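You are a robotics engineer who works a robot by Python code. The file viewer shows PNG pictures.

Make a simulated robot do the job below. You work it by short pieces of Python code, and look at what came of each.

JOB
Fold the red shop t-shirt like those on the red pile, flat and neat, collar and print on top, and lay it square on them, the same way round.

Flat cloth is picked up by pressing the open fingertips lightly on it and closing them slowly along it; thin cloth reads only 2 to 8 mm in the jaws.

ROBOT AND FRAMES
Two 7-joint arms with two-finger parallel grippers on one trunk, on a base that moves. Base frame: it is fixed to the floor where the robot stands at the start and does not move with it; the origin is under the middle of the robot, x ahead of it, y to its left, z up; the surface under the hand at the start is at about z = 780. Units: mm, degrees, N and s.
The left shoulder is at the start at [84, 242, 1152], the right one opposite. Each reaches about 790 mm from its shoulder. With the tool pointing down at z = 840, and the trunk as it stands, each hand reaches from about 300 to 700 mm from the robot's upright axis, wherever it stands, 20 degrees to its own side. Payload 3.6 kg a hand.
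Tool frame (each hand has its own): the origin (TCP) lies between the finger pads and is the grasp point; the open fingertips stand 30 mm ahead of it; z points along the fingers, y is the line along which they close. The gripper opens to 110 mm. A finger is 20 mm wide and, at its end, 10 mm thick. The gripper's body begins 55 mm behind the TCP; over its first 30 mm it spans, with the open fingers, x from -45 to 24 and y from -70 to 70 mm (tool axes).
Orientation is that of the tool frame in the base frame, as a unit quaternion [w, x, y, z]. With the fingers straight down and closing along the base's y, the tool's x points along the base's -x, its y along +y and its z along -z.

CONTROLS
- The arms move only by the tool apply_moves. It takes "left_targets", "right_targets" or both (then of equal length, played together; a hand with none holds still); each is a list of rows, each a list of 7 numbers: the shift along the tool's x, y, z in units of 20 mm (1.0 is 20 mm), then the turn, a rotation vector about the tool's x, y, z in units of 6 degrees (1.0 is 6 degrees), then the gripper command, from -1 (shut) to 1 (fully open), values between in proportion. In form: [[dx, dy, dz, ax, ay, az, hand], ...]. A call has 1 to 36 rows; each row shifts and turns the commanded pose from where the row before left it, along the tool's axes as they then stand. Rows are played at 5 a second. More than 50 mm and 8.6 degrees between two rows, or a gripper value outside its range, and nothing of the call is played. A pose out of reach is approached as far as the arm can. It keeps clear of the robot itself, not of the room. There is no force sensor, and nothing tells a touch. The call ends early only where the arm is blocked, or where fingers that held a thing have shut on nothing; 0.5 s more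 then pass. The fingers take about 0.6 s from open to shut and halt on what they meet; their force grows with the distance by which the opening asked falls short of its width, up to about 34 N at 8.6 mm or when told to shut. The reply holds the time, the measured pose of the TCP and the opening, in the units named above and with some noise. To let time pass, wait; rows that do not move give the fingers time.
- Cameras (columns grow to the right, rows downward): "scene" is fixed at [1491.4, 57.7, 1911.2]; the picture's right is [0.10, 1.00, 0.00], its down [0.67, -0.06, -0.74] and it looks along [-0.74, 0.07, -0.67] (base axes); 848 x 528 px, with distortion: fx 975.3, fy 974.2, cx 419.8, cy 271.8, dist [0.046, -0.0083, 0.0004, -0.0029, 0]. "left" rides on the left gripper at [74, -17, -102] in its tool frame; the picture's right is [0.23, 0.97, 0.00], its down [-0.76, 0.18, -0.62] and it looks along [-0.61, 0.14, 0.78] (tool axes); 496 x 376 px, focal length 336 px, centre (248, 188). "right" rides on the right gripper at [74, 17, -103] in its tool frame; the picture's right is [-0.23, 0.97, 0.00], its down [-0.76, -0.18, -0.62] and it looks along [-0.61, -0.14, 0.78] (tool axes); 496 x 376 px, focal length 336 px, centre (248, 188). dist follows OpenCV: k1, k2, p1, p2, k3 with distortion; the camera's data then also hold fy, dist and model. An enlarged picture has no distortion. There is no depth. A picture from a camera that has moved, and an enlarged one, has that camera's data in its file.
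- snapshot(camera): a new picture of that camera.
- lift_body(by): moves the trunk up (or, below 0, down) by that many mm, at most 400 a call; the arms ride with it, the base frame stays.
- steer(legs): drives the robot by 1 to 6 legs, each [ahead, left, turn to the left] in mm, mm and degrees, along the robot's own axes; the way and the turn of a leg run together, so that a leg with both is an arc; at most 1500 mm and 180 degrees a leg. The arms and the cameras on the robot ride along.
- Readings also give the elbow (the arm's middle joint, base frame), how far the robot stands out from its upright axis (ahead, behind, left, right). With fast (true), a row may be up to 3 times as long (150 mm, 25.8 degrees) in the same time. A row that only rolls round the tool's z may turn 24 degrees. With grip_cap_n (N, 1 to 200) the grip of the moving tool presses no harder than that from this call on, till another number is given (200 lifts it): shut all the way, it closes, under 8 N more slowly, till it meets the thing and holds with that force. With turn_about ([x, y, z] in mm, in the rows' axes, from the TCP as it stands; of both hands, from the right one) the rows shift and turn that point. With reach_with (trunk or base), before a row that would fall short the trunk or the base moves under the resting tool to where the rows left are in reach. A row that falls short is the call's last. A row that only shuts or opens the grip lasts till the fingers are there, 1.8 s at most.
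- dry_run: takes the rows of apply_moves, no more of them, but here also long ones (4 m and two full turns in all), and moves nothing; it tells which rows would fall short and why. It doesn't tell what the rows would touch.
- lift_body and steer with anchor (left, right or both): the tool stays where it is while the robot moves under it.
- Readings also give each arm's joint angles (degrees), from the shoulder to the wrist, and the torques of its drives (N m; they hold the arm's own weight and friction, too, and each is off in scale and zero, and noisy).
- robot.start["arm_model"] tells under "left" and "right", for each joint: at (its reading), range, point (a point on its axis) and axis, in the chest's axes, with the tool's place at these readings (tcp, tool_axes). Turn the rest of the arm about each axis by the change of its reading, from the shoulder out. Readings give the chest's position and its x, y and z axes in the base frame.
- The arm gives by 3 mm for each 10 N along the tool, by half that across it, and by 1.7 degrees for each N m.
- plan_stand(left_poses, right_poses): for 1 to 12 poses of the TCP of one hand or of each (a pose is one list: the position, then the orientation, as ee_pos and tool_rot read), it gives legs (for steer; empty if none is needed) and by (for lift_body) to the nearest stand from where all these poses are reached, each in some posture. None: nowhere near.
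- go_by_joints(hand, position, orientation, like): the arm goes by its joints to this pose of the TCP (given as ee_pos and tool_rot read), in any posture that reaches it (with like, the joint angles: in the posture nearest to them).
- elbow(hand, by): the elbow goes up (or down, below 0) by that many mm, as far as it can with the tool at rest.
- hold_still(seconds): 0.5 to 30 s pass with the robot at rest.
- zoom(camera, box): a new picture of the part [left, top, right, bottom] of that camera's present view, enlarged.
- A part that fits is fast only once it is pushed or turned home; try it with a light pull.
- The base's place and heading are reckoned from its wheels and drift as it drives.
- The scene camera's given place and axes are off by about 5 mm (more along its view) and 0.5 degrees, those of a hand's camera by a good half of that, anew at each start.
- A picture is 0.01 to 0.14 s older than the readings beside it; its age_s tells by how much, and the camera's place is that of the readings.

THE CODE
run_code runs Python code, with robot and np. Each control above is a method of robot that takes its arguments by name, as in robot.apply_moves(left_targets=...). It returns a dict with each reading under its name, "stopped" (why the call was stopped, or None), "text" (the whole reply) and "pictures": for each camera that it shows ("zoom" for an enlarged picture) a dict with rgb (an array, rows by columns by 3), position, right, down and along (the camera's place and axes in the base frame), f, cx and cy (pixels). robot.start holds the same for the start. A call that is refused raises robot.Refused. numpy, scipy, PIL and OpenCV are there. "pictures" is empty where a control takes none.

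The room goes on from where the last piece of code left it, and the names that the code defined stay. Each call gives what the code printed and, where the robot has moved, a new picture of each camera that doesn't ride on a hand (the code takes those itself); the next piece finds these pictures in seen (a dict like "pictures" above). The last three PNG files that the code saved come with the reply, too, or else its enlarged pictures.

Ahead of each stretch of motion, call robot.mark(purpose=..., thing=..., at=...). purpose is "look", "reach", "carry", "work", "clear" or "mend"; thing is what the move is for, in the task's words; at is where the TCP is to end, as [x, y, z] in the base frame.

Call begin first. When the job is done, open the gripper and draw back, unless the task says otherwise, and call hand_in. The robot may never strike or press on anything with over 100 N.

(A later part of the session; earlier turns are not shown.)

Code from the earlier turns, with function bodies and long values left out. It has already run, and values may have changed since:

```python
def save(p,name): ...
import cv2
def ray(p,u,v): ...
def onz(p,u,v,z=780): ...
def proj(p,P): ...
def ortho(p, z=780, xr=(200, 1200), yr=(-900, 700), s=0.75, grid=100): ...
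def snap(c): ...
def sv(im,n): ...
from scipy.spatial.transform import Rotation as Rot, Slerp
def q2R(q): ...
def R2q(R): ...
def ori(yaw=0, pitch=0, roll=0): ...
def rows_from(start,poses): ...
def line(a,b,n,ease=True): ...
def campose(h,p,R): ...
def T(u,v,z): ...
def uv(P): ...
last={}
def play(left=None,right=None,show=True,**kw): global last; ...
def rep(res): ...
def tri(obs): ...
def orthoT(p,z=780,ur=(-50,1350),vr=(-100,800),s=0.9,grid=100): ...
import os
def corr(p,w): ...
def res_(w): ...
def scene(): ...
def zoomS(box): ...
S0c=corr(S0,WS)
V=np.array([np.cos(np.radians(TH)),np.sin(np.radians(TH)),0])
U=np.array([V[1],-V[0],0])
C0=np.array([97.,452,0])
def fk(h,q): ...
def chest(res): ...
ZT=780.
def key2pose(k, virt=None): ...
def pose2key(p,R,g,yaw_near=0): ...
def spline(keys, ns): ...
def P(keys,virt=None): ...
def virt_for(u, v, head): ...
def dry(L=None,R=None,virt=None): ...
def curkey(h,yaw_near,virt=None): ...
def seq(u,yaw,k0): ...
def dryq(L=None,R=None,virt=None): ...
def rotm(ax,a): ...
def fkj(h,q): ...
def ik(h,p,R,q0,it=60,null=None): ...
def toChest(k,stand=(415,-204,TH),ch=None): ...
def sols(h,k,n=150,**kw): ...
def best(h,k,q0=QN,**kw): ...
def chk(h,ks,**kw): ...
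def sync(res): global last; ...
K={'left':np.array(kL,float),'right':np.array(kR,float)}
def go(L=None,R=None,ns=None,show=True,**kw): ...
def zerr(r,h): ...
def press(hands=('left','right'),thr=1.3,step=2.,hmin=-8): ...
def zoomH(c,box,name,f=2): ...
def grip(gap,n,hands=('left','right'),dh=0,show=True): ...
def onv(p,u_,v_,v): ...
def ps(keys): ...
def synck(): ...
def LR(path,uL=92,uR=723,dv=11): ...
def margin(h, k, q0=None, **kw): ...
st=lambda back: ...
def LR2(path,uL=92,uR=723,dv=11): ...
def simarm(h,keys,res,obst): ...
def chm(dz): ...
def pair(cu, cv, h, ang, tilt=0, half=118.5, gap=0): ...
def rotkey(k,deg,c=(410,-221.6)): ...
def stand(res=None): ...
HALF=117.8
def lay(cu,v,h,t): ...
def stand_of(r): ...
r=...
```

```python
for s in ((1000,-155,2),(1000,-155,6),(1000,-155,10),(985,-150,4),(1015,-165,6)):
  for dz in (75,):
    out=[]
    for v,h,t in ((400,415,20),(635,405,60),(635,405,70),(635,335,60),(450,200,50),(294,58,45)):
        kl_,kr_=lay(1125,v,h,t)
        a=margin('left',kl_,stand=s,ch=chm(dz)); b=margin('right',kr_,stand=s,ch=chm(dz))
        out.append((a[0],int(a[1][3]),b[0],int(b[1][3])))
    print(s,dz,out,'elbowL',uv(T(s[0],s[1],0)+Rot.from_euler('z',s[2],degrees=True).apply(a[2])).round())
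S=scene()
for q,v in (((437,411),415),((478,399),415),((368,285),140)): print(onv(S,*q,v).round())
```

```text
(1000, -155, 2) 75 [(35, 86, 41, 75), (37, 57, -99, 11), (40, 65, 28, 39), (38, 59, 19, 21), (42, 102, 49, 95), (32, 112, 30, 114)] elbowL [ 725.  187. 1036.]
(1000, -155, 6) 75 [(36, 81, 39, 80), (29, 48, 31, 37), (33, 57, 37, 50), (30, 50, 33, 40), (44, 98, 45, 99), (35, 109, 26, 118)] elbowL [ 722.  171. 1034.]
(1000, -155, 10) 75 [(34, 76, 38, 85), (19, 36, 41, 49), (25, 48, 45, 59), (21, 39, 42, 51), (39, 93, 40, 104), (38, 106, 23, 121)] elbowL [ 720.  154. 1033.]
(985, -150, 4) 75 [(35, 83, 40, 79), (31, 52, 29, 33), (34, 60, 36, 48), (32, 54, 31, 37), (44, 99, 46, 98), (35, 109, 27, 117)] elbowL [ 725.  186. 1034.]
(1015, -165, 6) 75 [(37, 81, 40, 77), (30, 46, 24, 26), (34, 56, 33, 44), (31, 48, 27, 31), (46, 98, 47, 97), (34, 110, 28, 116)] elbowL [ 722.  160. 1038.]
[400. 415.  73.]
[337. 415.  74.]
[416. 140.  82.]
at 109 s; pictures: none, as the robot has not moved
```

```python
def pairpath(c0,c1,n):
    outL=[];outR=[]
    for x in spline([np.array(c0,float),np.array(c1,float)],[n]):
        a,b=pair(x[0],x[1],x[2],x[3],0,HALF); outL.append(np.array(a,float)); outR.append(np.array(b,float))
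    return outL,outR
c=(K['left'][:2]+K['right'][:2])/2; d=K['right'][:2]-K['left'][:2]; a0=np.degrees(np.arctan2(-d[0],d[1])); print(c,a0)
Lk,Rk=pairpath([c[0],c[1],389,0.5],[285,332,416,-64.1],18)
t_=dryq(Lk,Rk);print(t_)
if 'every row' in t_:
    robot.mark(purpose='carry',thing='folded red t-shirt, to the red pile',at=key2pose(lay(1125,400,416,0)[1])[0].tolist())
    r=play(left=P(Lk),right=P(Rk)); K['left']=Lk[-1];K['right']=Rk[-1]
    z=zoomS([330,130,700,480]);save(z,'z0.png')
```

```text
[367.98773895 279.67149297] 1.098917812842414
every row is in reach
left pos [ 411.4  347.4 1226.3] uv [ 178.   279.4 1226.3] err [-1.3  0.7  0.3] 0.3 gap 7.4 J [114.7, 9.1, -84.6, 58.0, 152.3, -135.5, 19.8]
right pos [ 563.3  166.4 1231.1] uv [ 390.6  382.7 1231.1] err [-0.8  0.2  1.1] 0.3 gap 8.1 J [118.8, 18.8, -94.8, 54.9, 154.1, -131.1, -12.9]
clock 113.2 base [-16.9, -4.5, 32.4] chest [16.8, 19.5, 1231.0] [0.8394, 0.532, -0.1113]
at 113 s; pictures: scene, z0.png
```

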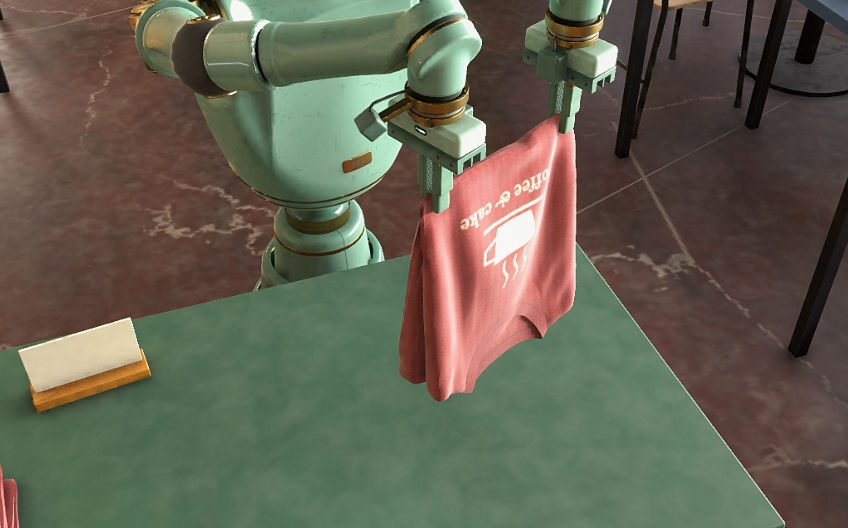

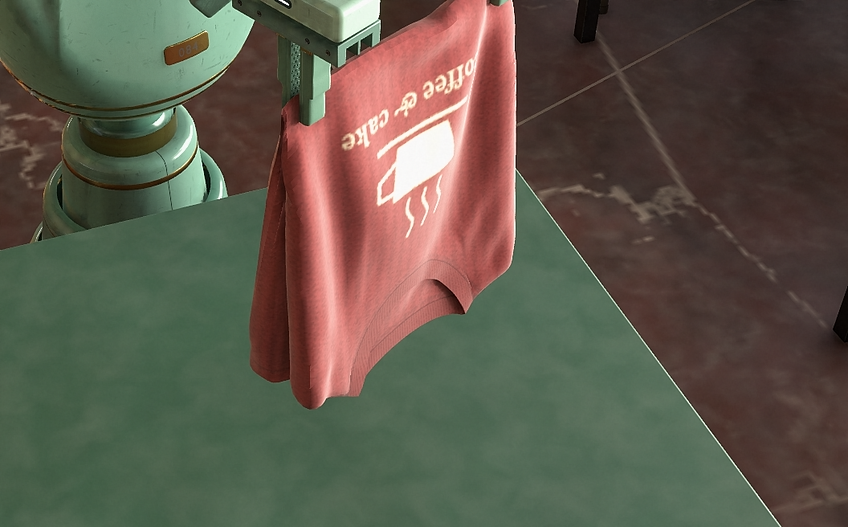

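```python
r=robot.steer(legs=[[0,0,-25.9],[142,-571,0]]); sync(r); synck(); print(r['stopped']); rep(r); print(K,stand())
r=robot.hold_still(seconds=1.0); sync(r)
L5=snap('left');R5=snap('right');save(L5,'L.png');save(R5,'R.png')
sv(np.hstack([orthoT(L5,z=826,ur=(880,1380),vr=(150,750),s=1.3,grid=50),orthoT(R5,z=826,ur=(880,1380),vr=(150,750),s=1.3,grid=50)]),'o.png')
```

```text
None
left pos [ 723.3 -418.1 1226.2] uv [ 996.5  395.5 1226.2] err [0. 0. 0.] 0.0 gap 7.4 J [114.7, 9.0, -84.7, 58.0, 152.4, -135.5, 19.9]
right pos [ 780.8 -646.4 1231.1] uv [1231.9  395.6 1231.1] err [0. 0. 0.] 0.0 gap 7.9 J [118.8, 18.8, -94.8, 54.9, 154.1, -131.1, -12.9]
clock 119.1 base [183.6, -545.5, 6.2] chest [225.1, -539.5, 1231.1] [0.9876, 0.1113, -0.1111]
{'left': array([ 9.96404048e+02,  3.95340343e+02,  4.16200300e+02, -8.99703042e+01,
       -2.31244484e-01,  1.10149988e-01,  0.00000000e+00]), 'right': array([1.23180718e+03, 3.95622024e+02, 4.21100120e+02, 9.01901845e+01,
       1.96124320e-02, 1.60776296e-01, 0.00000000e+00])} (np.float64(988.5443952672044), np.float64(-159.01505773289836), 6.2)
at 120 s; pictures: scene, L.png, R.png, o.png
```

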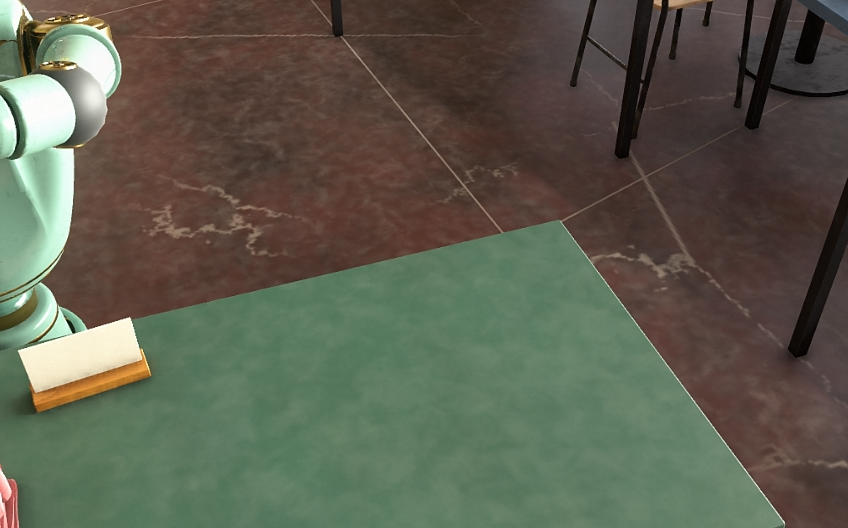

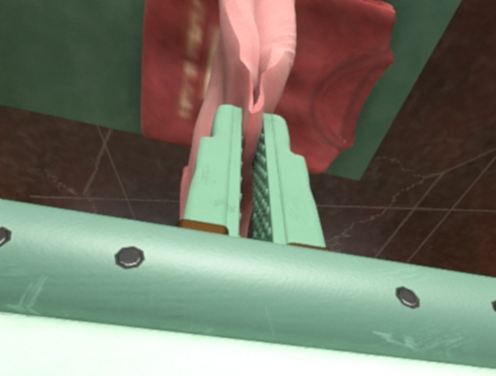

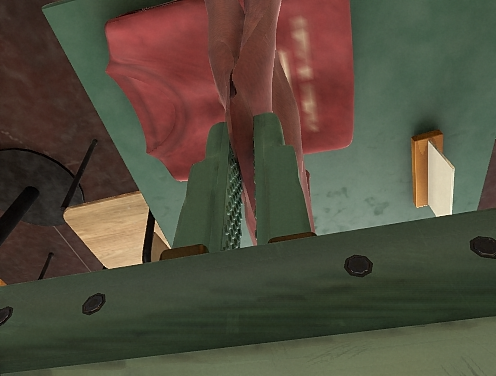

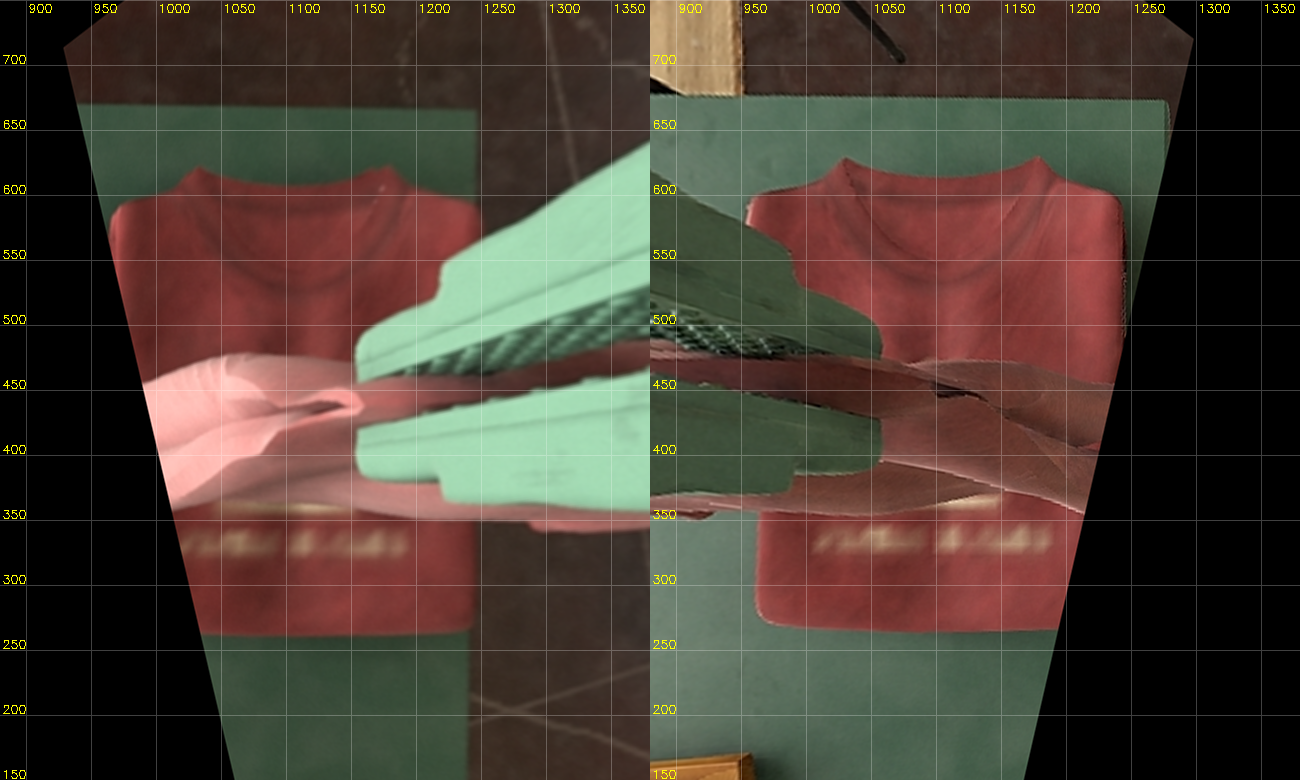

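```python
ZRp=robot.zoom(camera='right',box=[80,0,380,226])['pictures']['zoom']
print('tips',[ (uv(a).round(),b) for a,b in (tri([(L5,394,57),(R5,147,153)]),tri([(L5,355,145),(R5,107,72)]))])
cardR=[uv(onz(R5,*q,890)).round() for q in ((453,167),(451,214))]; print('card top',cardR)
CU=1103
out_=[(520,414,30),(625,405,62),(650,375,68),(650,338,68)]
back=[(612,325,66),(570,298,63),(450,192,55),(350,101,48),(300,62,45)]
Lk=[lay(CU,*a)[0] for a in out_+back];Rk=[lay(CU,*a)[1] for a in out_+back]
print(dryq(Lk,Rk))
card2=np.array([T(cardR[0][0]-160*t,cardR[0][1]-15*t,890) for t in np.linspace(0,1,17)])
pts=spline([K['left']]+[np.array(k,float) for k in Lk],[3]*9)
for k,o in list(zip(pts,simarm('left',pts,last,card2)))[::3]+[(pts[-1],simarm('left',pts,last,card2)[-1])]:
    p,R,g=key2pose(k); print(o,round(np.linalg.norm(card2-(p+R.apply([85,-19,-113])),axis=1).min()))
```

```text
tips [(array([1028.,  625.,  823.]), [3.6, 3.6]), (array([1178.,  626.,  826.]), [0.4, 0.4])]
card top [array([929., 127., 890.]), array([820., 115., 890.])]
every row is in reach
([404.0, 416.0], [776.0, 231.0, 1328.0], 378, [114.0, 9.0, -84.0, 58.0, 149.0, -135.0, 18.0]) 516
([513.0, 414.0], [770.0, 240.0, 1294.0], 369, [107.0, 10.0, -76.0, 59.0, 105.0, -114.0, 1.0]) 519
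([627.0, 404.0], [766.0, 247.0, 1247.0], 349, [99.0, 11.0, -83.0, 59.0, 55.0, -76.0, -4.0]) 501
([650.0, 368.0], [775.0, 247.0, 1224.0], 336, [95.0, 10.0, -87.0, 54.0, 43.0, -66.0, -0.0]) 484
([644.0, 333.0], [771.0, 246.0, 1206.0], 325, [92.0, 10.0, -88.0, 56.0, 40.0, -66.0, 4.0]) 459
([596.0, 316.0], [739.0, 245.0, 1196.0], 319, [90.0, 16.0, -87.0, 73.0, 43.0, -78.0, 11.0]) 416
([507.0, 244.0], [709.0, 235.0, 1156.0], 292, [82.0, 22.0, -88.0, 93.0, 46.0, -95.0, 25.0]) 315
([376.0, 124.0], [698.0, 205.0, 1084.0], 181, [68.0, 23.0, -93.0, 108.0, 46.0, -110.0, 42.0]) 159
([308.0, 67.0], [701.0, 182.0, 1046.0], 123, [60.0, 22.0, -96.0, 111.0, 44.0, -115.0, 49.0]) 82
([300.0, 62.0], [701.0, 179.0, 1042.0], 117, [59.0, 22.0, -97.0, 111.0, 44.0, -116.0, 50.0]) 73
at 121 s; pictures: scene, 239_zoom.png
```

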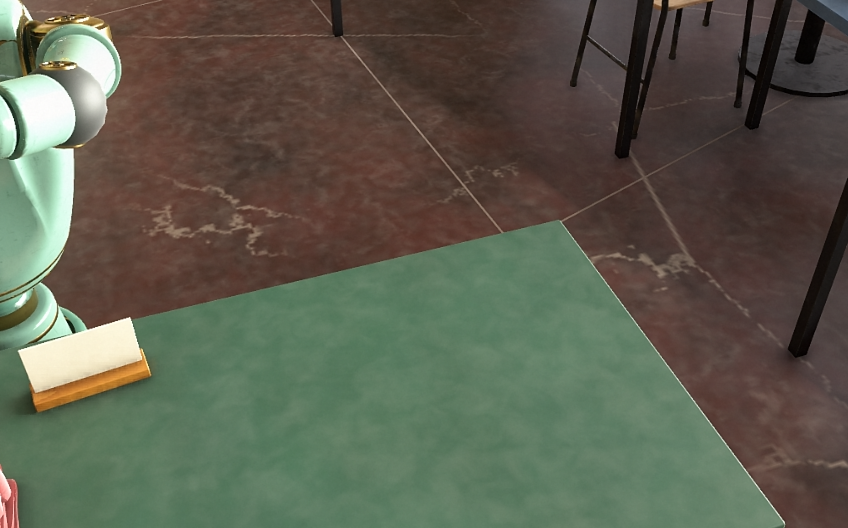

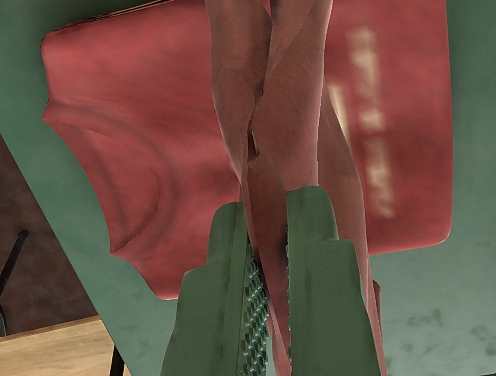

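```python
robot.mark(purpose='carry',thing='folded red t-shirt, onto the red pile',at=key2pose(lay(CU,292,61,45)[1])[0].tolist())
r=go(Lk[:4],Rk[:4],[8,7,5,5])
save(snap('left'),'L.png');save(snap('right'),'R.png')
```

```text
left pos [ 940.7 -352.1 1129.5] uv [ 985.4  622.4 1129.5] err [ 0.3 -0.2  0.3] 0.2 gap 7.4 J [93.4, 9.4, -90.1, 54.0, 41.1, -63.9, 3.5]
right pos [ 997.7 -580.5 1133.3] uv [1220.8  622.  1133.3] err [-0.1 -0.1  0.1] 0.3 gap 7.7 J [94.9, 12.5, -92.6, 45.1, 50.5, -35.5, -25.5]
clock 126.4 base [183.4, -545.3, 6.2] chest [225.3, -540.0, 1231.4] [0.9876, 0.1113, -0.1112]
at 127 s; pictures: scene, L.png, R.png
```

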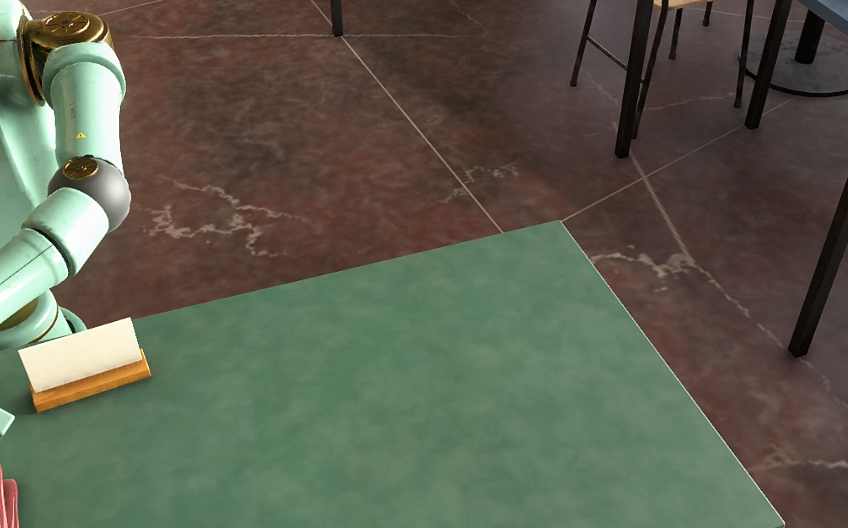

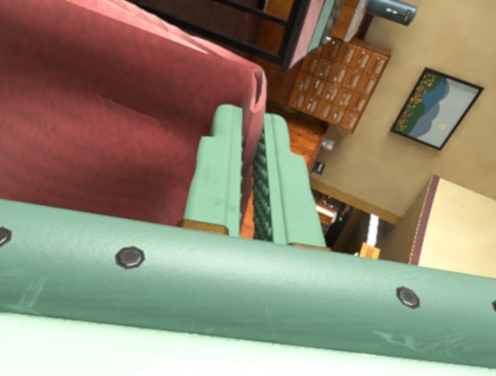

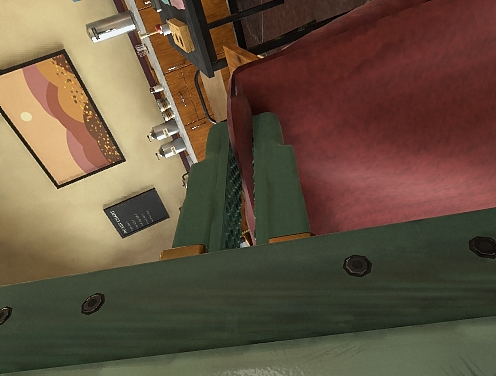

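```python
back=[(612,325,66),(570,298,63),(450,192,55),(352,103,48),(306,65,45)]
Lk=[lay(CU,*a)[0] for a in back];Rk=[lay(CU,*a)[1] for a in back]
r=go(Lk,Rk,[5,3,8,7,7])
L6=snap('left');R6=snap('right');save(L6,'L.png');save(R6,'R.png')
sv(np.hstack([orthoT(L6,z=840,ur=(880,1380),vr=(150,750),s=1.3,grid=50),orthoT(R6,z=840,ur=(880,1380),vr=(150,750),s=1.3,grid=50)]),'o.png')
```

```text
left pos [ 614.8 -433.1  868.4] uv [984.6 286.6 868.4] err [1.6 1.  2.2] 0.7 gap 7.9 J [61.4, 21.6, -98.6, 111.2, 45.2, -114.8, 51.4]
right pos [ 671.2 -662.6  871.6] uv [1220.9  285.4  871.6] err [0.6 0.  1.4] 0.5 gap 8.5 J [65.7, 46.9, -100.1, 118.2, 28.2, -76.5, 20.9]
clock 133.8 base [183.5, -545.3, 6.2] chest [224.9, -539.9, 1231.2] [0.9876, 0.1112, -0.1109]
at 134 s; pictures: scene, L.png, R.png, o.png
```

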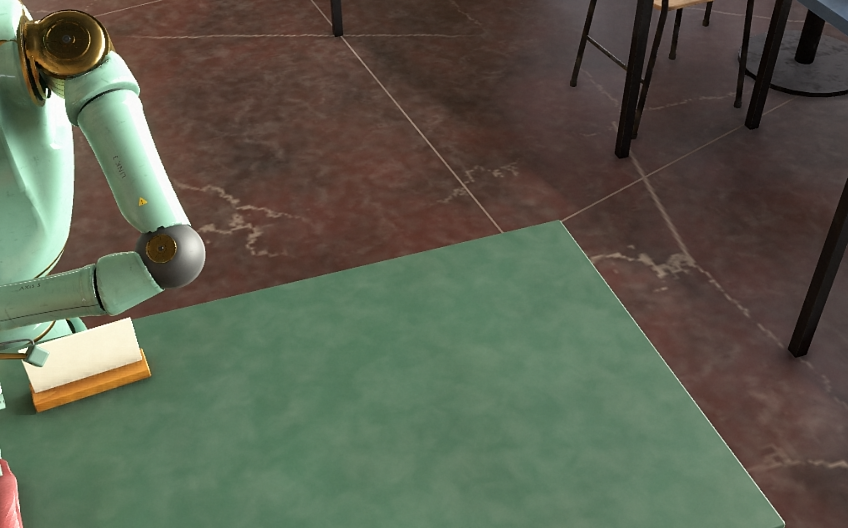

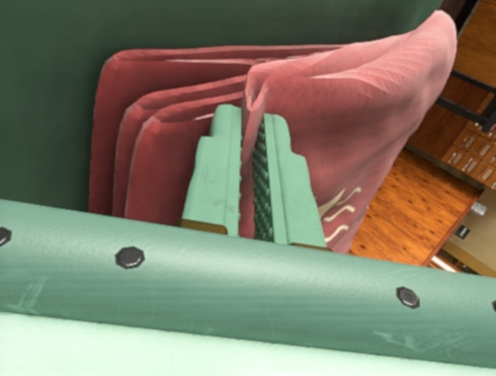

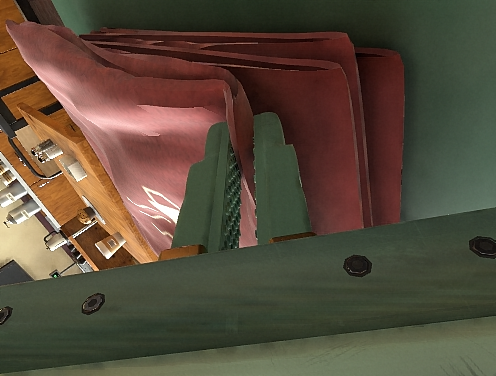

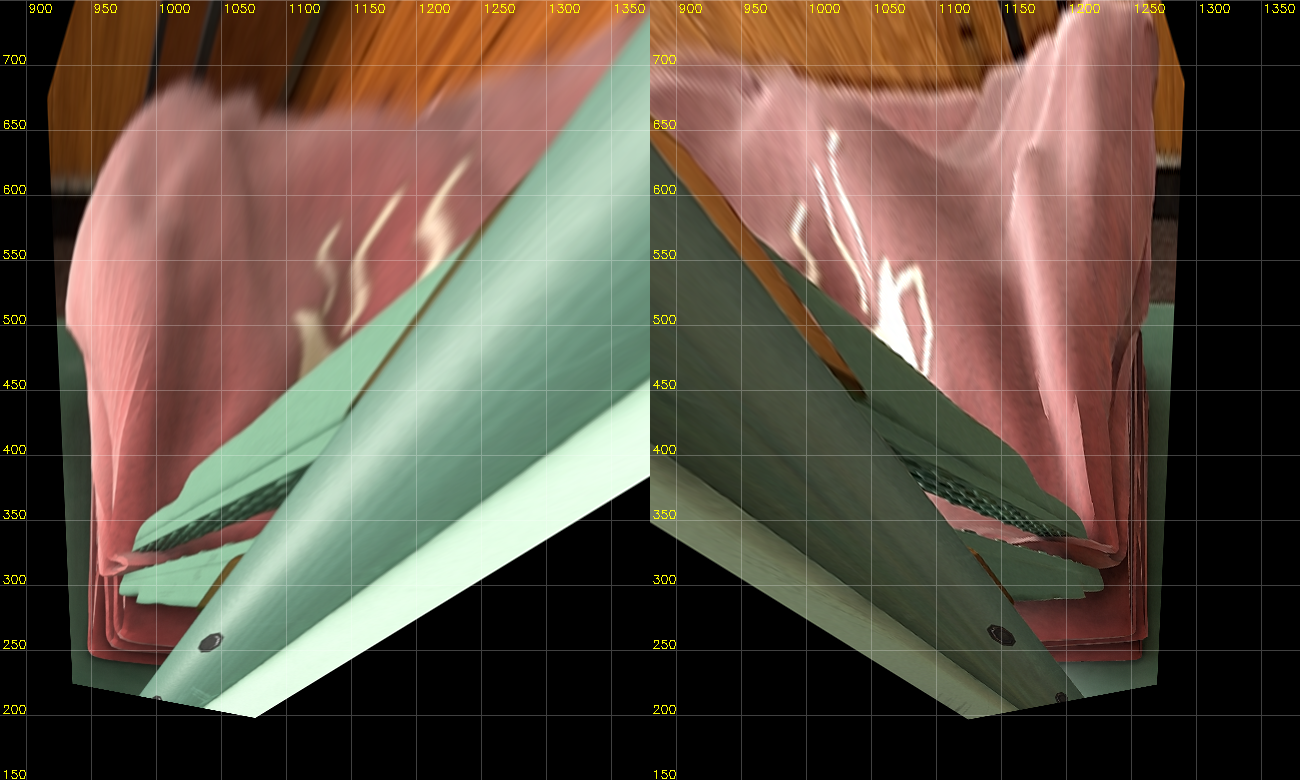

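```python
ZL6=zoomH('left',[230,0,496,260],'L.png');ZR6=zoomH('right',[0,0,270,270],'R.png')
z=zoomS([0,420,120,528]);save(z,'z0.png')
print(last['left_joint torques'],last['right_joint torques'])
```

```text
[9.87, -1.36, 4.2, 4.2, 1.13, 0.64, -0.11] [6.84, 1.67, 2.58, 4.69, 0.2, 0.02, 0.01]
at 134 s; pictures: L.png, R.png, z0.png
```

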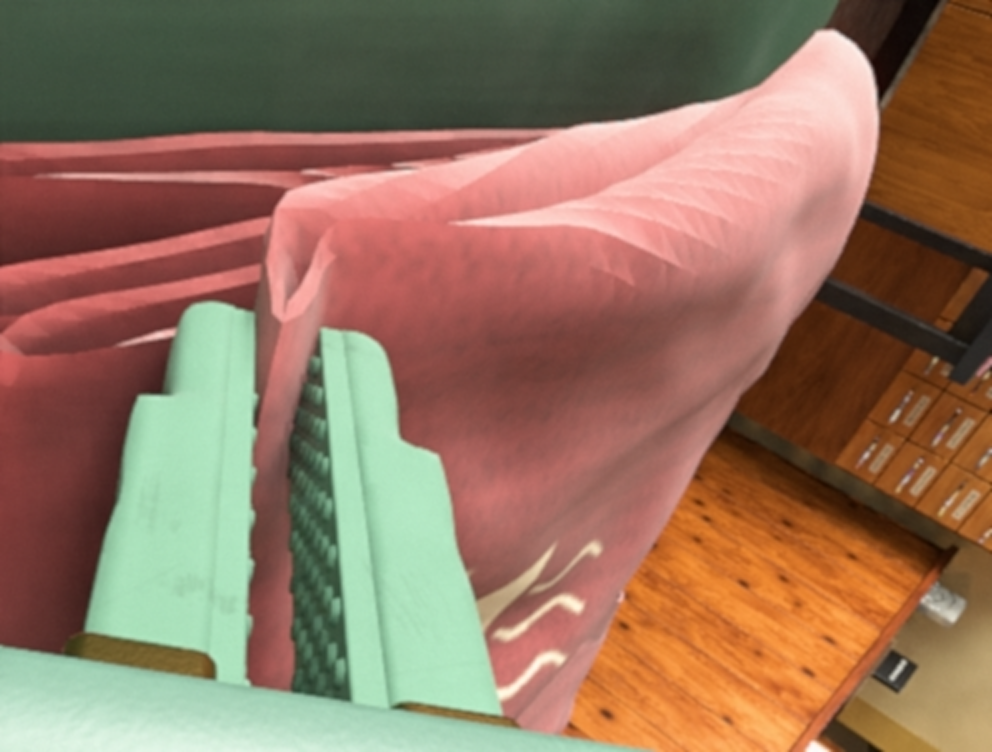

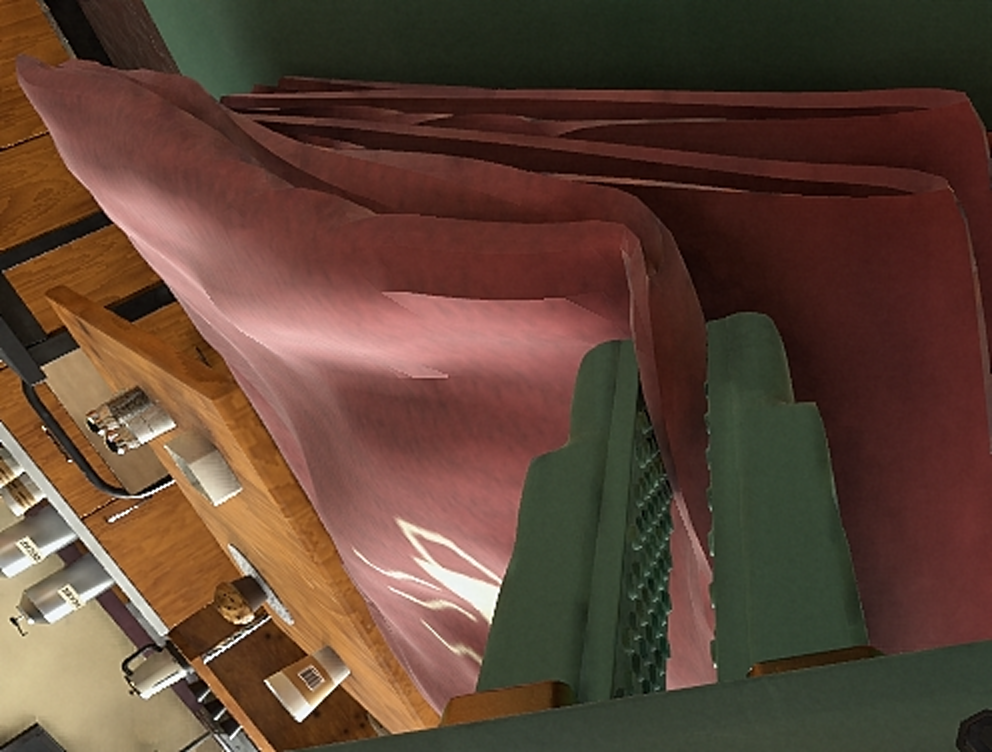

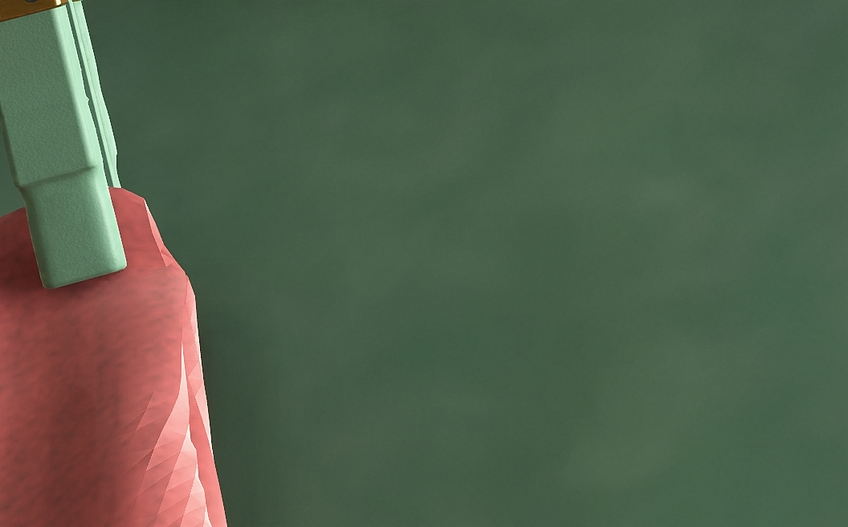

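```python
for a,b in (((562,657),(355,553)),((580,603),(388,590)),((598,545),(422,622))):
    Pp,e=tri([(ZL6,a[0]/2,a[1]/2),(ZR6,b[0]/2,b[1]/2)]); print(uv(Pp).round(),e)
def onu(p,x,y,u):
    o,d=ray(p,x,y); t=(u-uv(o)[0])/(d@U); return uv(o+d*t).round()
print('left apex',[onu(ZL6,285/2,318/2,u) for u in (960,965)],'right apex',[onu(ZR6,625/2,228/2,u) for u in (1235,1245)])
for z_ in (855,865,875):
    print(z_,'L',[uv(onz(ZL6,x/2,y/2,z_))[:2].round() for x,y in ((825,30),(878,100),(830,270),(755,385),(622,597))],'R',[uv(onz(ZR6,x/2,y/2,z_))[:2].round() for x,y in ((18,57),(70,175),(170,285),(300,480))])
print('pile near corners',uv(onz(L6,143,122,824)).round(),uv(onz(R6,342,68,824)).round())
print(uv(L6['position']).round(),uv(R6['position']).round())
```

```text
[1123.  479.  872.] [2.4, 2.4]
[1102.  481.  868.] [2.8, 2.8]
[1081.  482.  863.] [2.6, 2.6]
left apex [array([960., 285., 864.]), array([965., 293., 857.])] right apex [array([1235.,  338.,  832.]), array([1245.,  315.,  849.])]
855 L [array([928., 455.]), array([944., 533.]), array([1005.,  605.]), array([1052.,  598.]), array([1164.,  594.])] R [array([1274.,  632.]), array([1229.,  674.]), array([1189.,  615.]), array([1098.,  596.])]
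865 L [array([925., 420.]), array([939., 488.]), array([992., 550.]), array([1033.,  544.]), array([1129.,  540.])] R [array([1277.,  576.]), array([1238.,  611.]), array([1203.,  560.]), array([1124.,  544.])]
875 L [array([923., 386.]), array([935., 442.]), array([979., 495.]), array([1014.,  490.]), array([1095.,  486.])] R [array([1280.,  519.]), array([1246.,  549.]), array([1217.,  506.]), array([1150.,  492.])]
pile near corners [983. 270. 824.] [1244.  273.  824.]
[911. 201. 928.] [1295.  200.  931.]
at 134 s; pictures: none, as the robot has not moved
```

```python
def layg(v,h,t,g,du=0):
    a,b=lay(CU,v,h,t); a=np.array(a,float);b=np.array(b,float);a[6]=b[6]=g;a[0]-=du;b[0]+=du; return a,b
a,b=layg(294,66,46,0)
r=go([a],[b],[4])
robot.mark(purpose='clear',thing='folded red t-shirt',at=key2pose(layg(420,330,0,110,25)[1])[0].tolist())
seqs=[layg(292,74,46,30),layg(268,104,44,44)]
r=go([s[0] for s in seqs],[s[1] for s in seqs],[4,5])
L7=snap('left');R7=snap('right');save(L7,'L.png');save(R7,'R.png')
z=zoomS([0,420,120,528]);save(z,'z0.png')
```

```text
left pos [ 602.7 -436.1  868.4] uv [984.5 274.1 868.4] err [1.5 1.1 1.6] 0.7 gap 7.9 J [59.5, 21.3, -98.6, 112.7, 44.6, -118.7, 53.8]
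right pos [ 659.  -666.2  871.9] uv [1221.4  272.7  871.9] err [ 0.4 -0.5  1.1] 0.3 gap 8.5 J [64.2, 48.2, -100.1, 120.6, 26.1, -77.9, 22.4]
clock 135.1 base [183.4, -545.3, 6.2] chest [225.1, -539.9, 1231.1] [0.9876, 0.1113, -0.1111]
left pos [ 577.3 -443.   905.5] uv [985.  247.8 905.5] err [ 0.6  0.3 -0.1] 0.4 gap 43.6 J [57.8, 21.2, -93.2, 121.0, 55.5, -132.6, 58.2]
right pos [ 634.4 -672.9  909.6] uv [1221.9  247.2  909.6] err [ 0.3 -1.1  0. ] 0.3 gap 42.8 J [67.3, 51.9, -99.3, 130.2, 34.2, -85.2, 23.0]
clock 138.6 base [183.4, -545.3, 6.2] chest [224.9, -540.3, 1231.7] [0.9876, 0.1113, -0.1106]
at 139 s; pictures: scene, L.png, R.png, z0.png
```

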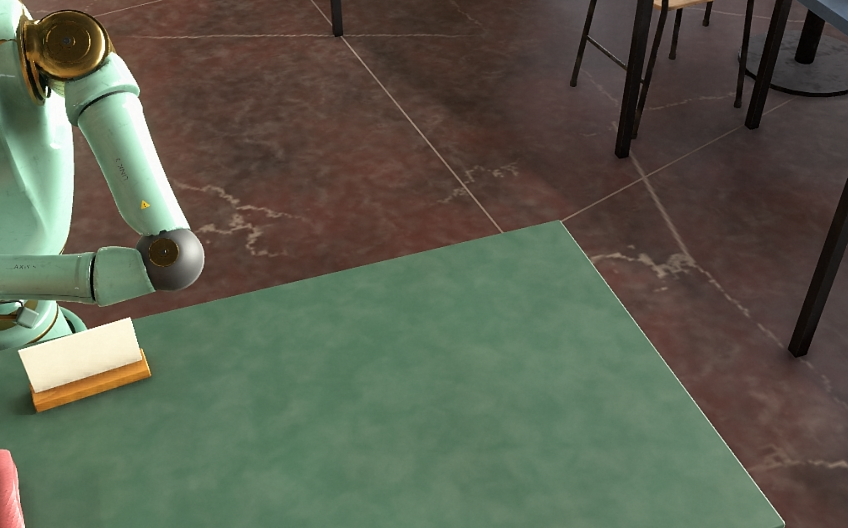

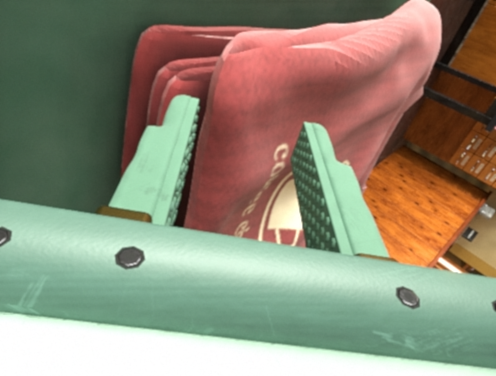

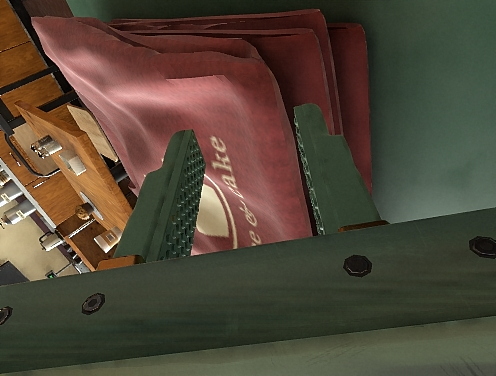

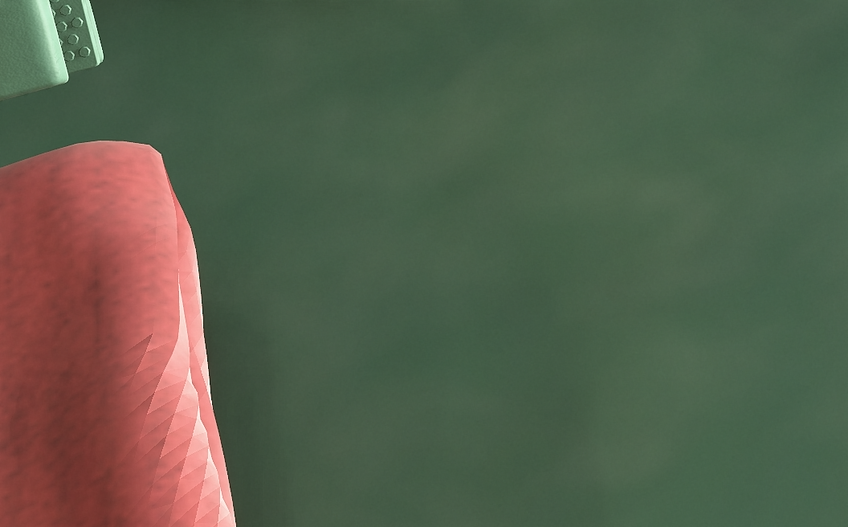

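```python
seqs=[layg(290,210,28,80,15),layg(420,370,2,110,40)]
t_=dryq([s[0] for s in seqs],[s[1] for s in seqs]);print(t_)
if 'every row' in t_:
    r=go([s[0] for s in seqs],[s[1] for s in seqs],[6,8])
    L8=snap('left');R8=snap('right')
    ZL8=zoomH('left',[90,0,420,250],'L.png');ZR8=zoomH('right',[80,0,410,250],'R.png')
    sv(np.hstack([orthoT(L8,z=858,ur=(900,1320),vr=(200,700),s=1.5,grid=50),orthoT(R8,z=858,ur=(900,1320),vr=(200,700),s=1.5,grid=50)]),'o.png')
```

```text
every row is in reach
left pos [ 734.5 -363.  1180.5] uv [ 945.8  419.7 1180.5] err [ 0.9 -0.3  0.5] 0.1 gap 107.5 J [101.9, 16.8, -70.9, 66.5, 140.4, -142.2, 22.5]
right pos [ 809.9 -669.6 1183.8] uv [1261.5  418.2 1183.8] err [-0.6 -0.8 -0.2] 0.1 gap 107.8 J [111.3, 21.1, -90.1, 53.9, 141.6, -125.3, -20.3]
clock 141.8 base [183.4, -545.3, 6.2] chest [224.8, -540.3, 1231.7] [0.9876, 0.1113, -0.1105]
at 142 s; pictures: scene, L.png, R.png, o.png
```

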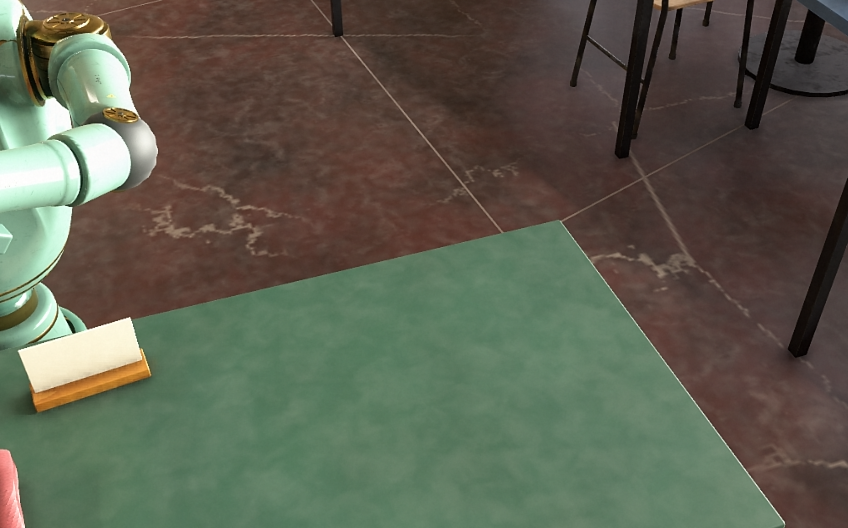

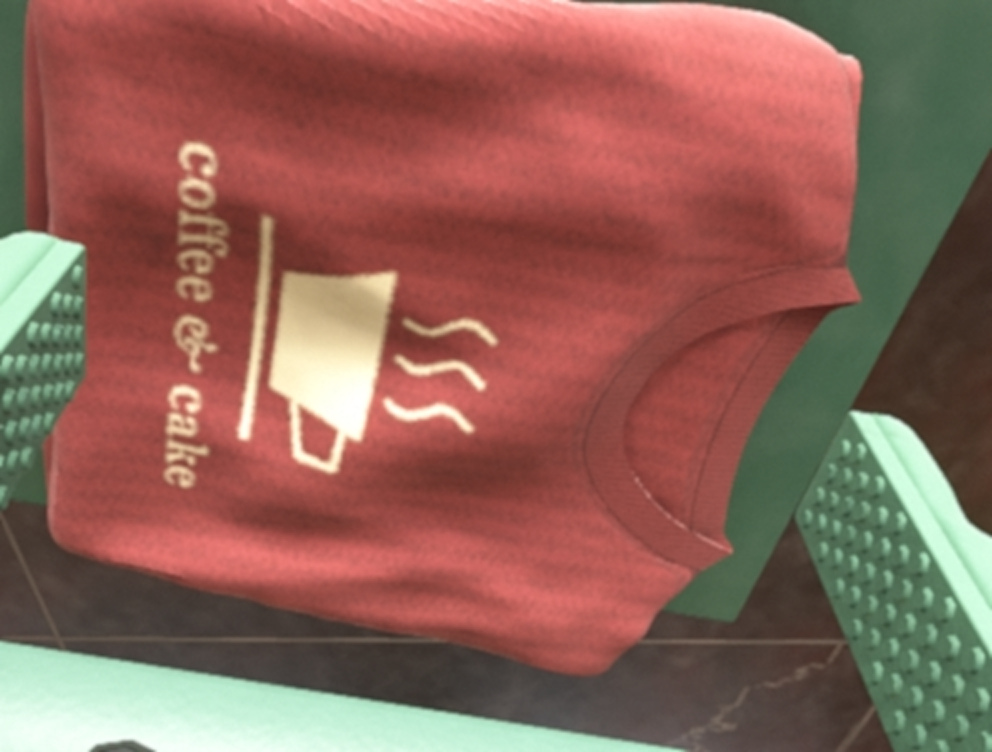

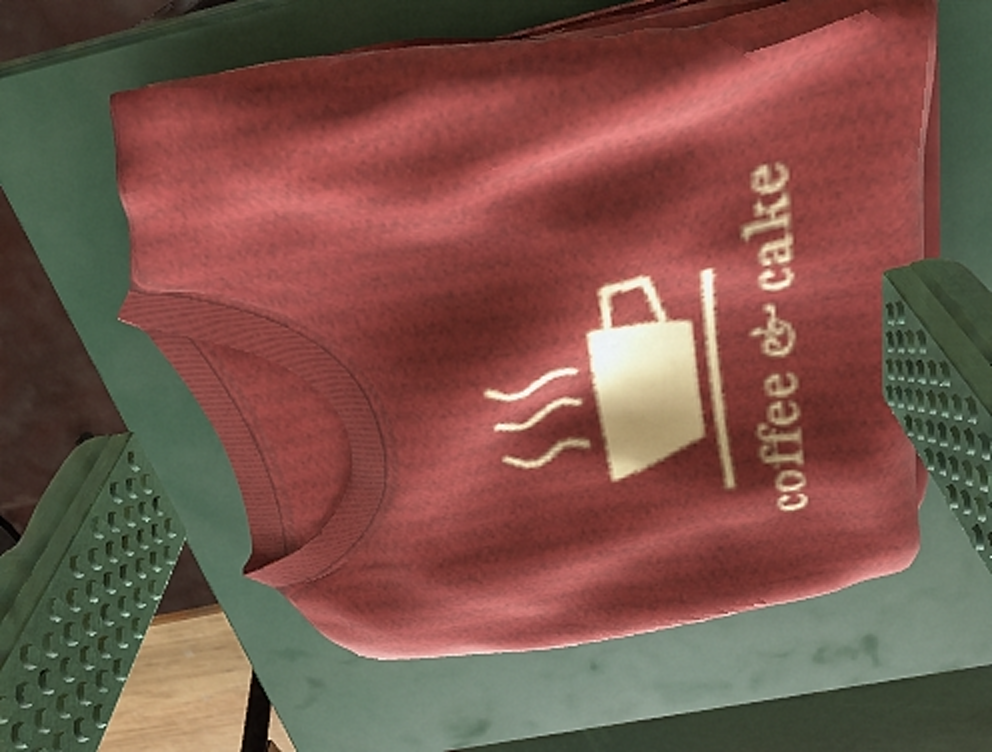

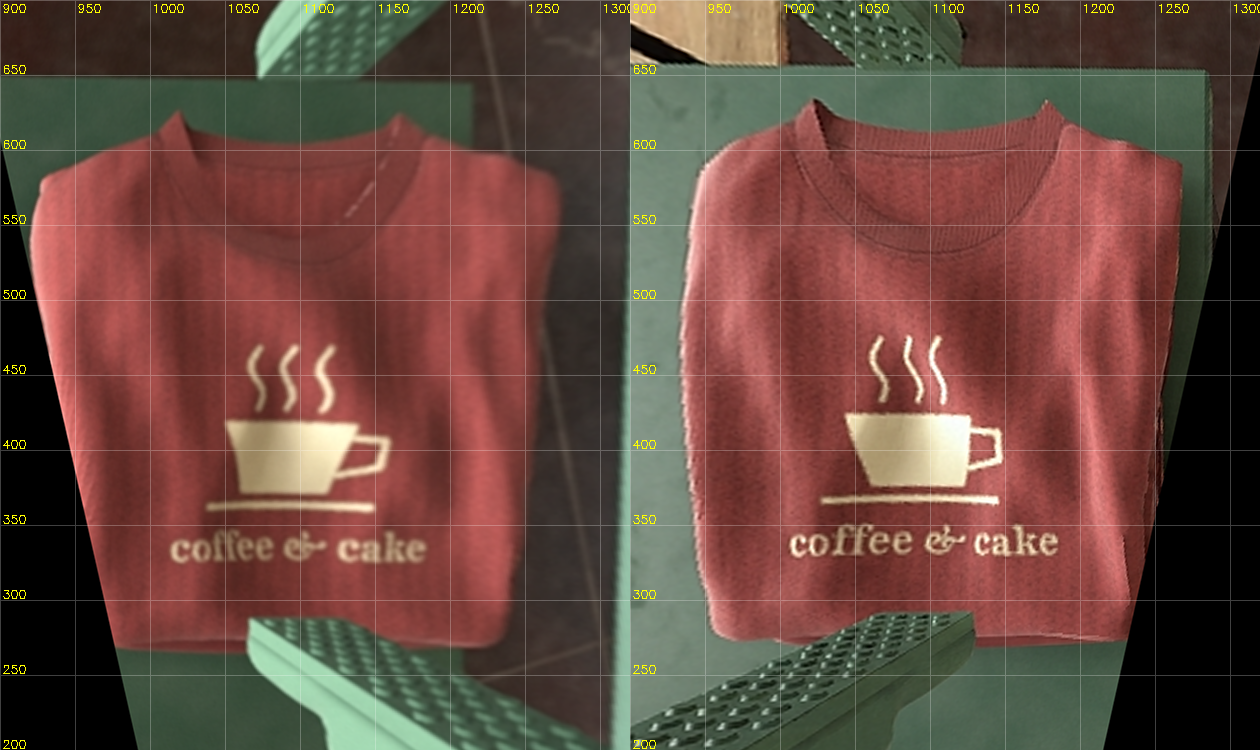

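```python
from scipy.ndimage import gaussian_filter, uniform_filter
def tiles(c,boxes,n=2):
    out=[]
    for b in boxes:
        zs_=[robot.zoom(camera=c,box=b)['pictures']['zoom'] for i in range(n)]
        z=dict(zs_[0]); z['rgb']=np.mean([np.asarray(a['rgb'],float) for a in zs_],0); out.append(z)
    return out
def mosaic(ts,z,ur,vr,s):
    H=int((vr[1]-vr[0])*s);W=int((ur[1]-ur[0])*s)
    vs=vr[1]-(np.arange(H)+.5)/s; us=ur[0]+(np.arange(W)+.5)/s
    Vv,Uu=np.meshgrid(vs,us,indexing='ij'); Pw=C0+Uu[...,None]*U+Vv[...,None]*V+np.array([0,0,z])
    acc=np.zeros((H,W),'float32');wt=np.zeros((H,W),'float32')
    for t in ts:
        if 'hp' not in t:
            g=np.log(t['rgb'][...,0]+10).astype('float32'); k=t['f']/500
            t['hp']=(gaussian_filter(g,.55*k)-gaussian_filter(g,3*k))
        q=np.nan_to_num(proj(t,Pw),nan=-1e4).astype('float32')-0.5
        m=((q[...,0]>3)&(q[...,0]<492)&(q[...,1]>3)&(q[...,1]<372)).astype('float32')
        acc+=m*cv2.remap(t['hp'],q[...,0],q[...,1],cv2.INTER_LINEAR); wt+=m
    return acc/np.maximum(wt,1)
def heightmap(TL,TR,ur=(900,1300),vr=(250,650),zr=(825,895),dv=None):
    s=1.2; zs_=np.arange(zr[0],zr[1],1.0); best=None
    A=[mosaic(TL,z,ur,vr,s) for z in zs_]; B=[mosaic(TR,z,ur,vr,s) for z in zs_]
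    def ncc(a,b,sg=7):
        a=np.clip(a,-.04,.04);b=np.clip(b,-.04,.04)
        return gaussian_filter(a*b,sg)/np.sqrt(gaussian_filter(a*a,sg)*gaussian_filter(b*b,sg)+1e-12)
    for sh in (range(3,11) if dv is None else [dv]):
        C=np.array([ncc(a,np.roll(b,sh,0)) for a,b in zip(A,B)]); sc=C.max(0).mean()
        if best is None or sc>best[0]: best=(sc,sh,C)
    return zs_,best
bx=[[x,y,x+132,y+100] for x in (85,190,290) for y in (0,70,135)]
TL=tiles('left',bx,1);TR=tiles('right',bx,1)
zs_,(sc,sh,C)=heightmap(TL,TR); print(sc,sh)
Cs=gaussian_filter(C,(0.7,3,3)); Z=zs_[Cs.argmax(0)];Q=Cs.max(0)
im=cv2.applyColorMap(np.clip((Z-825)/70*255,0,255).astype('uint8'),cv2.COLORMAP_TURBO)[...,::-1].copy(); im[Q<.22]=0
sv(cv2.resize(im,None,fx=1.6,fy=1.6,interpolation=cv2.INTER_NEAREST),'h.png')
print('u   ',list(range(940,1270,25)))
for v in range(610,270,-25): print(v,[int(Z[int((650-v)*1.2),int((u-900)*1.2)]) if Q[int((650-v)*1.2),int((u-900)*1.2)]>.22 else 0 for u in range(940,1270,25)])
```

```text
0.43612984 4
u    [940, 965, 990, 1015, 1040, 1065, 1090, 1115, 1140, 1165, 1190, 1215, 1240, 1265]
610 [825, 862, 866, 857, 835, 830, 0, 873, 863, 854, 845, 847, 851, 871]
585 [842, 860, 837, 858, 857, 832, 0, 885, 871, 830, 857, 861, 839, 826]
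560 [842, 0, 839, 861, 879, 853, 841, 863, 0, 857, 847, 825, 827, 864]
535 [844, 868, 870, 832, 0, 861, 853, 0, 859, 868, 860, 878, 858, 845]
510 [866, 887, 872, 844, 867, 871, 832, 832, 828, 891, 837, 890, 869, 859]
485 [829, 867, 872, 870, 866, 867, 834, 848, 831, 859, 825, 867, 868, 860]
460 [833, 867, 881, 871, 866, 865, 826, 873, 847, 861, 876, 869, 873, 880]
435 [0, 870, 868, 871, 866, 865, 860, 869, 871, 832, 864, 872, 829, 875]
410 [0, 874, 869, 871, 867, 865, 860, 864, 869, 870, 865, 873, 877, 871]
385 [0, 875, 869, 870, 869, 862, 855, 857, 865, 868, 865, 871, 862, 0]
360 [0, 873, 868, 868, 869, 855, 852, 853, 861, 863, 862, 855, 826, 0]
335 [0, 871, 866, 867, 829, 843, 853, 853, 859, 858, 858, 861, 858, 0]
310 [0, 0, 867, 845, 868, 835, 855, 855, 859, 860, 859, 859, 867, 0]
285 [0, 0, 845, 830, 869, 0, 836, 835, 0, 863, 863, 863, 867, 0]
at 142 s; pictures: h.png
```

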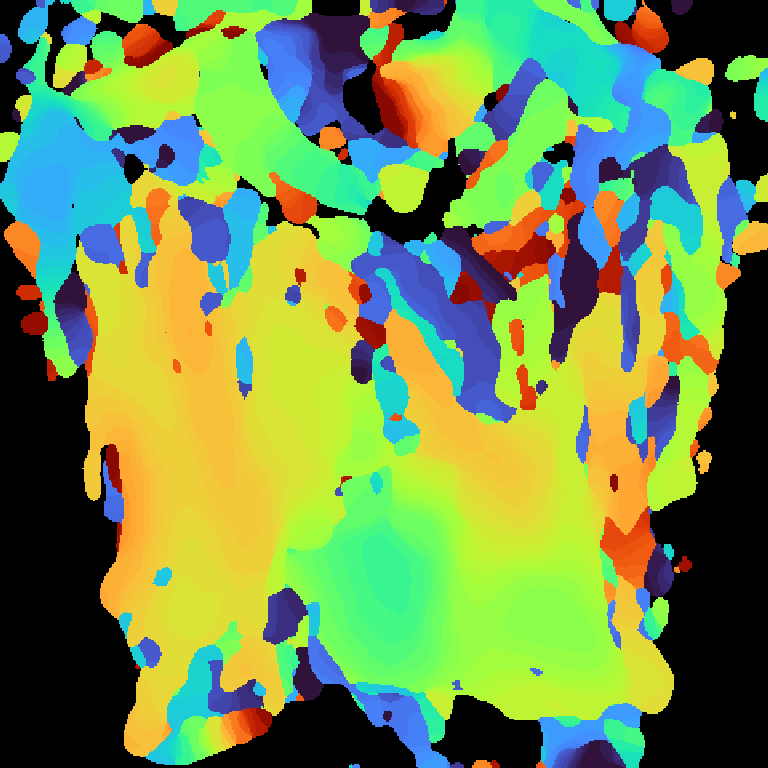

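```python
print(sorted(os.listdir('.'))[-40:])
import shutil; print(shutil.which('gcc'),shutil.which('cc'),shutil.which('clang'))
# hanging picture at 113 s (full scene view), plane through the two grips
A=T(178,279.4,0);B=T(390.6,382.7,0); e=(B-A)/np.linalg.norm(B-A); n=np.array([e[1],-e[0],0]); 
if n@V<0: n=-n
def onpl(x,y,off):
    o,d=ray(S0c,x,y); t=((A+n*off-o)@n)/(d@n); X=o+d*t; return np.array([(X-A)@e,X[2]-ZT]).round()
for off in (0,15,30):
    print(off,{k:onpl(*q,off).tolist() for k,q in dict(tipL=(542,339),tipR=(470,393),cornerL=(574,305),cornerR=(436,399),sideL=(577,200),sideR=(425,300),topL=(572,122),topR=(422,205)).items()})
```

```text
['.link', '.mark', '.new', '.shown', 'L.png', 'R.png', 'R1.png', 'h.png', 'left0.png', 'now.json', 'o.png', 'oL.png', 'oR.png', 'oS.png', 'pics', 'printed.txt', 'right0.png', 'scene0.png', 'z0.png', 'z1.png', 'z2.png']
None None None
0 {'tipL': [-14.0, 2.0], 'tipR': [159.0, 10.0], 'cornerL': [-94.0, 24.0], 'cornerR': [234.0, 58.0], 'sideL': [-62.0, 259.0], 'sideR': [258.0, 270.0], 'topL': [-25.0, 411.0], 'topR': [264.0, 428.0]}
15 {'tipL': [8.0, 28.0], 'tipR': [177.0, 37.0], 'cornerL': [-71.0, 50.0], 'cornerR': [250.0, 83.0], 'sideL': [-39.0, 279.0], 'sideR': [274.0, 290.0], 'topL': [-3.0, 428.0], 'topR': [279.0, 444.0]}
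30 {'tipL': [29.0, 55.0], 'tipR': [195.0, 63.0], 'cornerL': [-47.0, 76.0], 'cornerR': [266.0, 108.0], 'sideL': [-16.0, 300.0], 'sideR': [289.0, 311.0], 'topL': [19.0, 444.0], 'topR': [294.0, 461.0]}
at 142 s; pictures: none, as the robot has not moved
```

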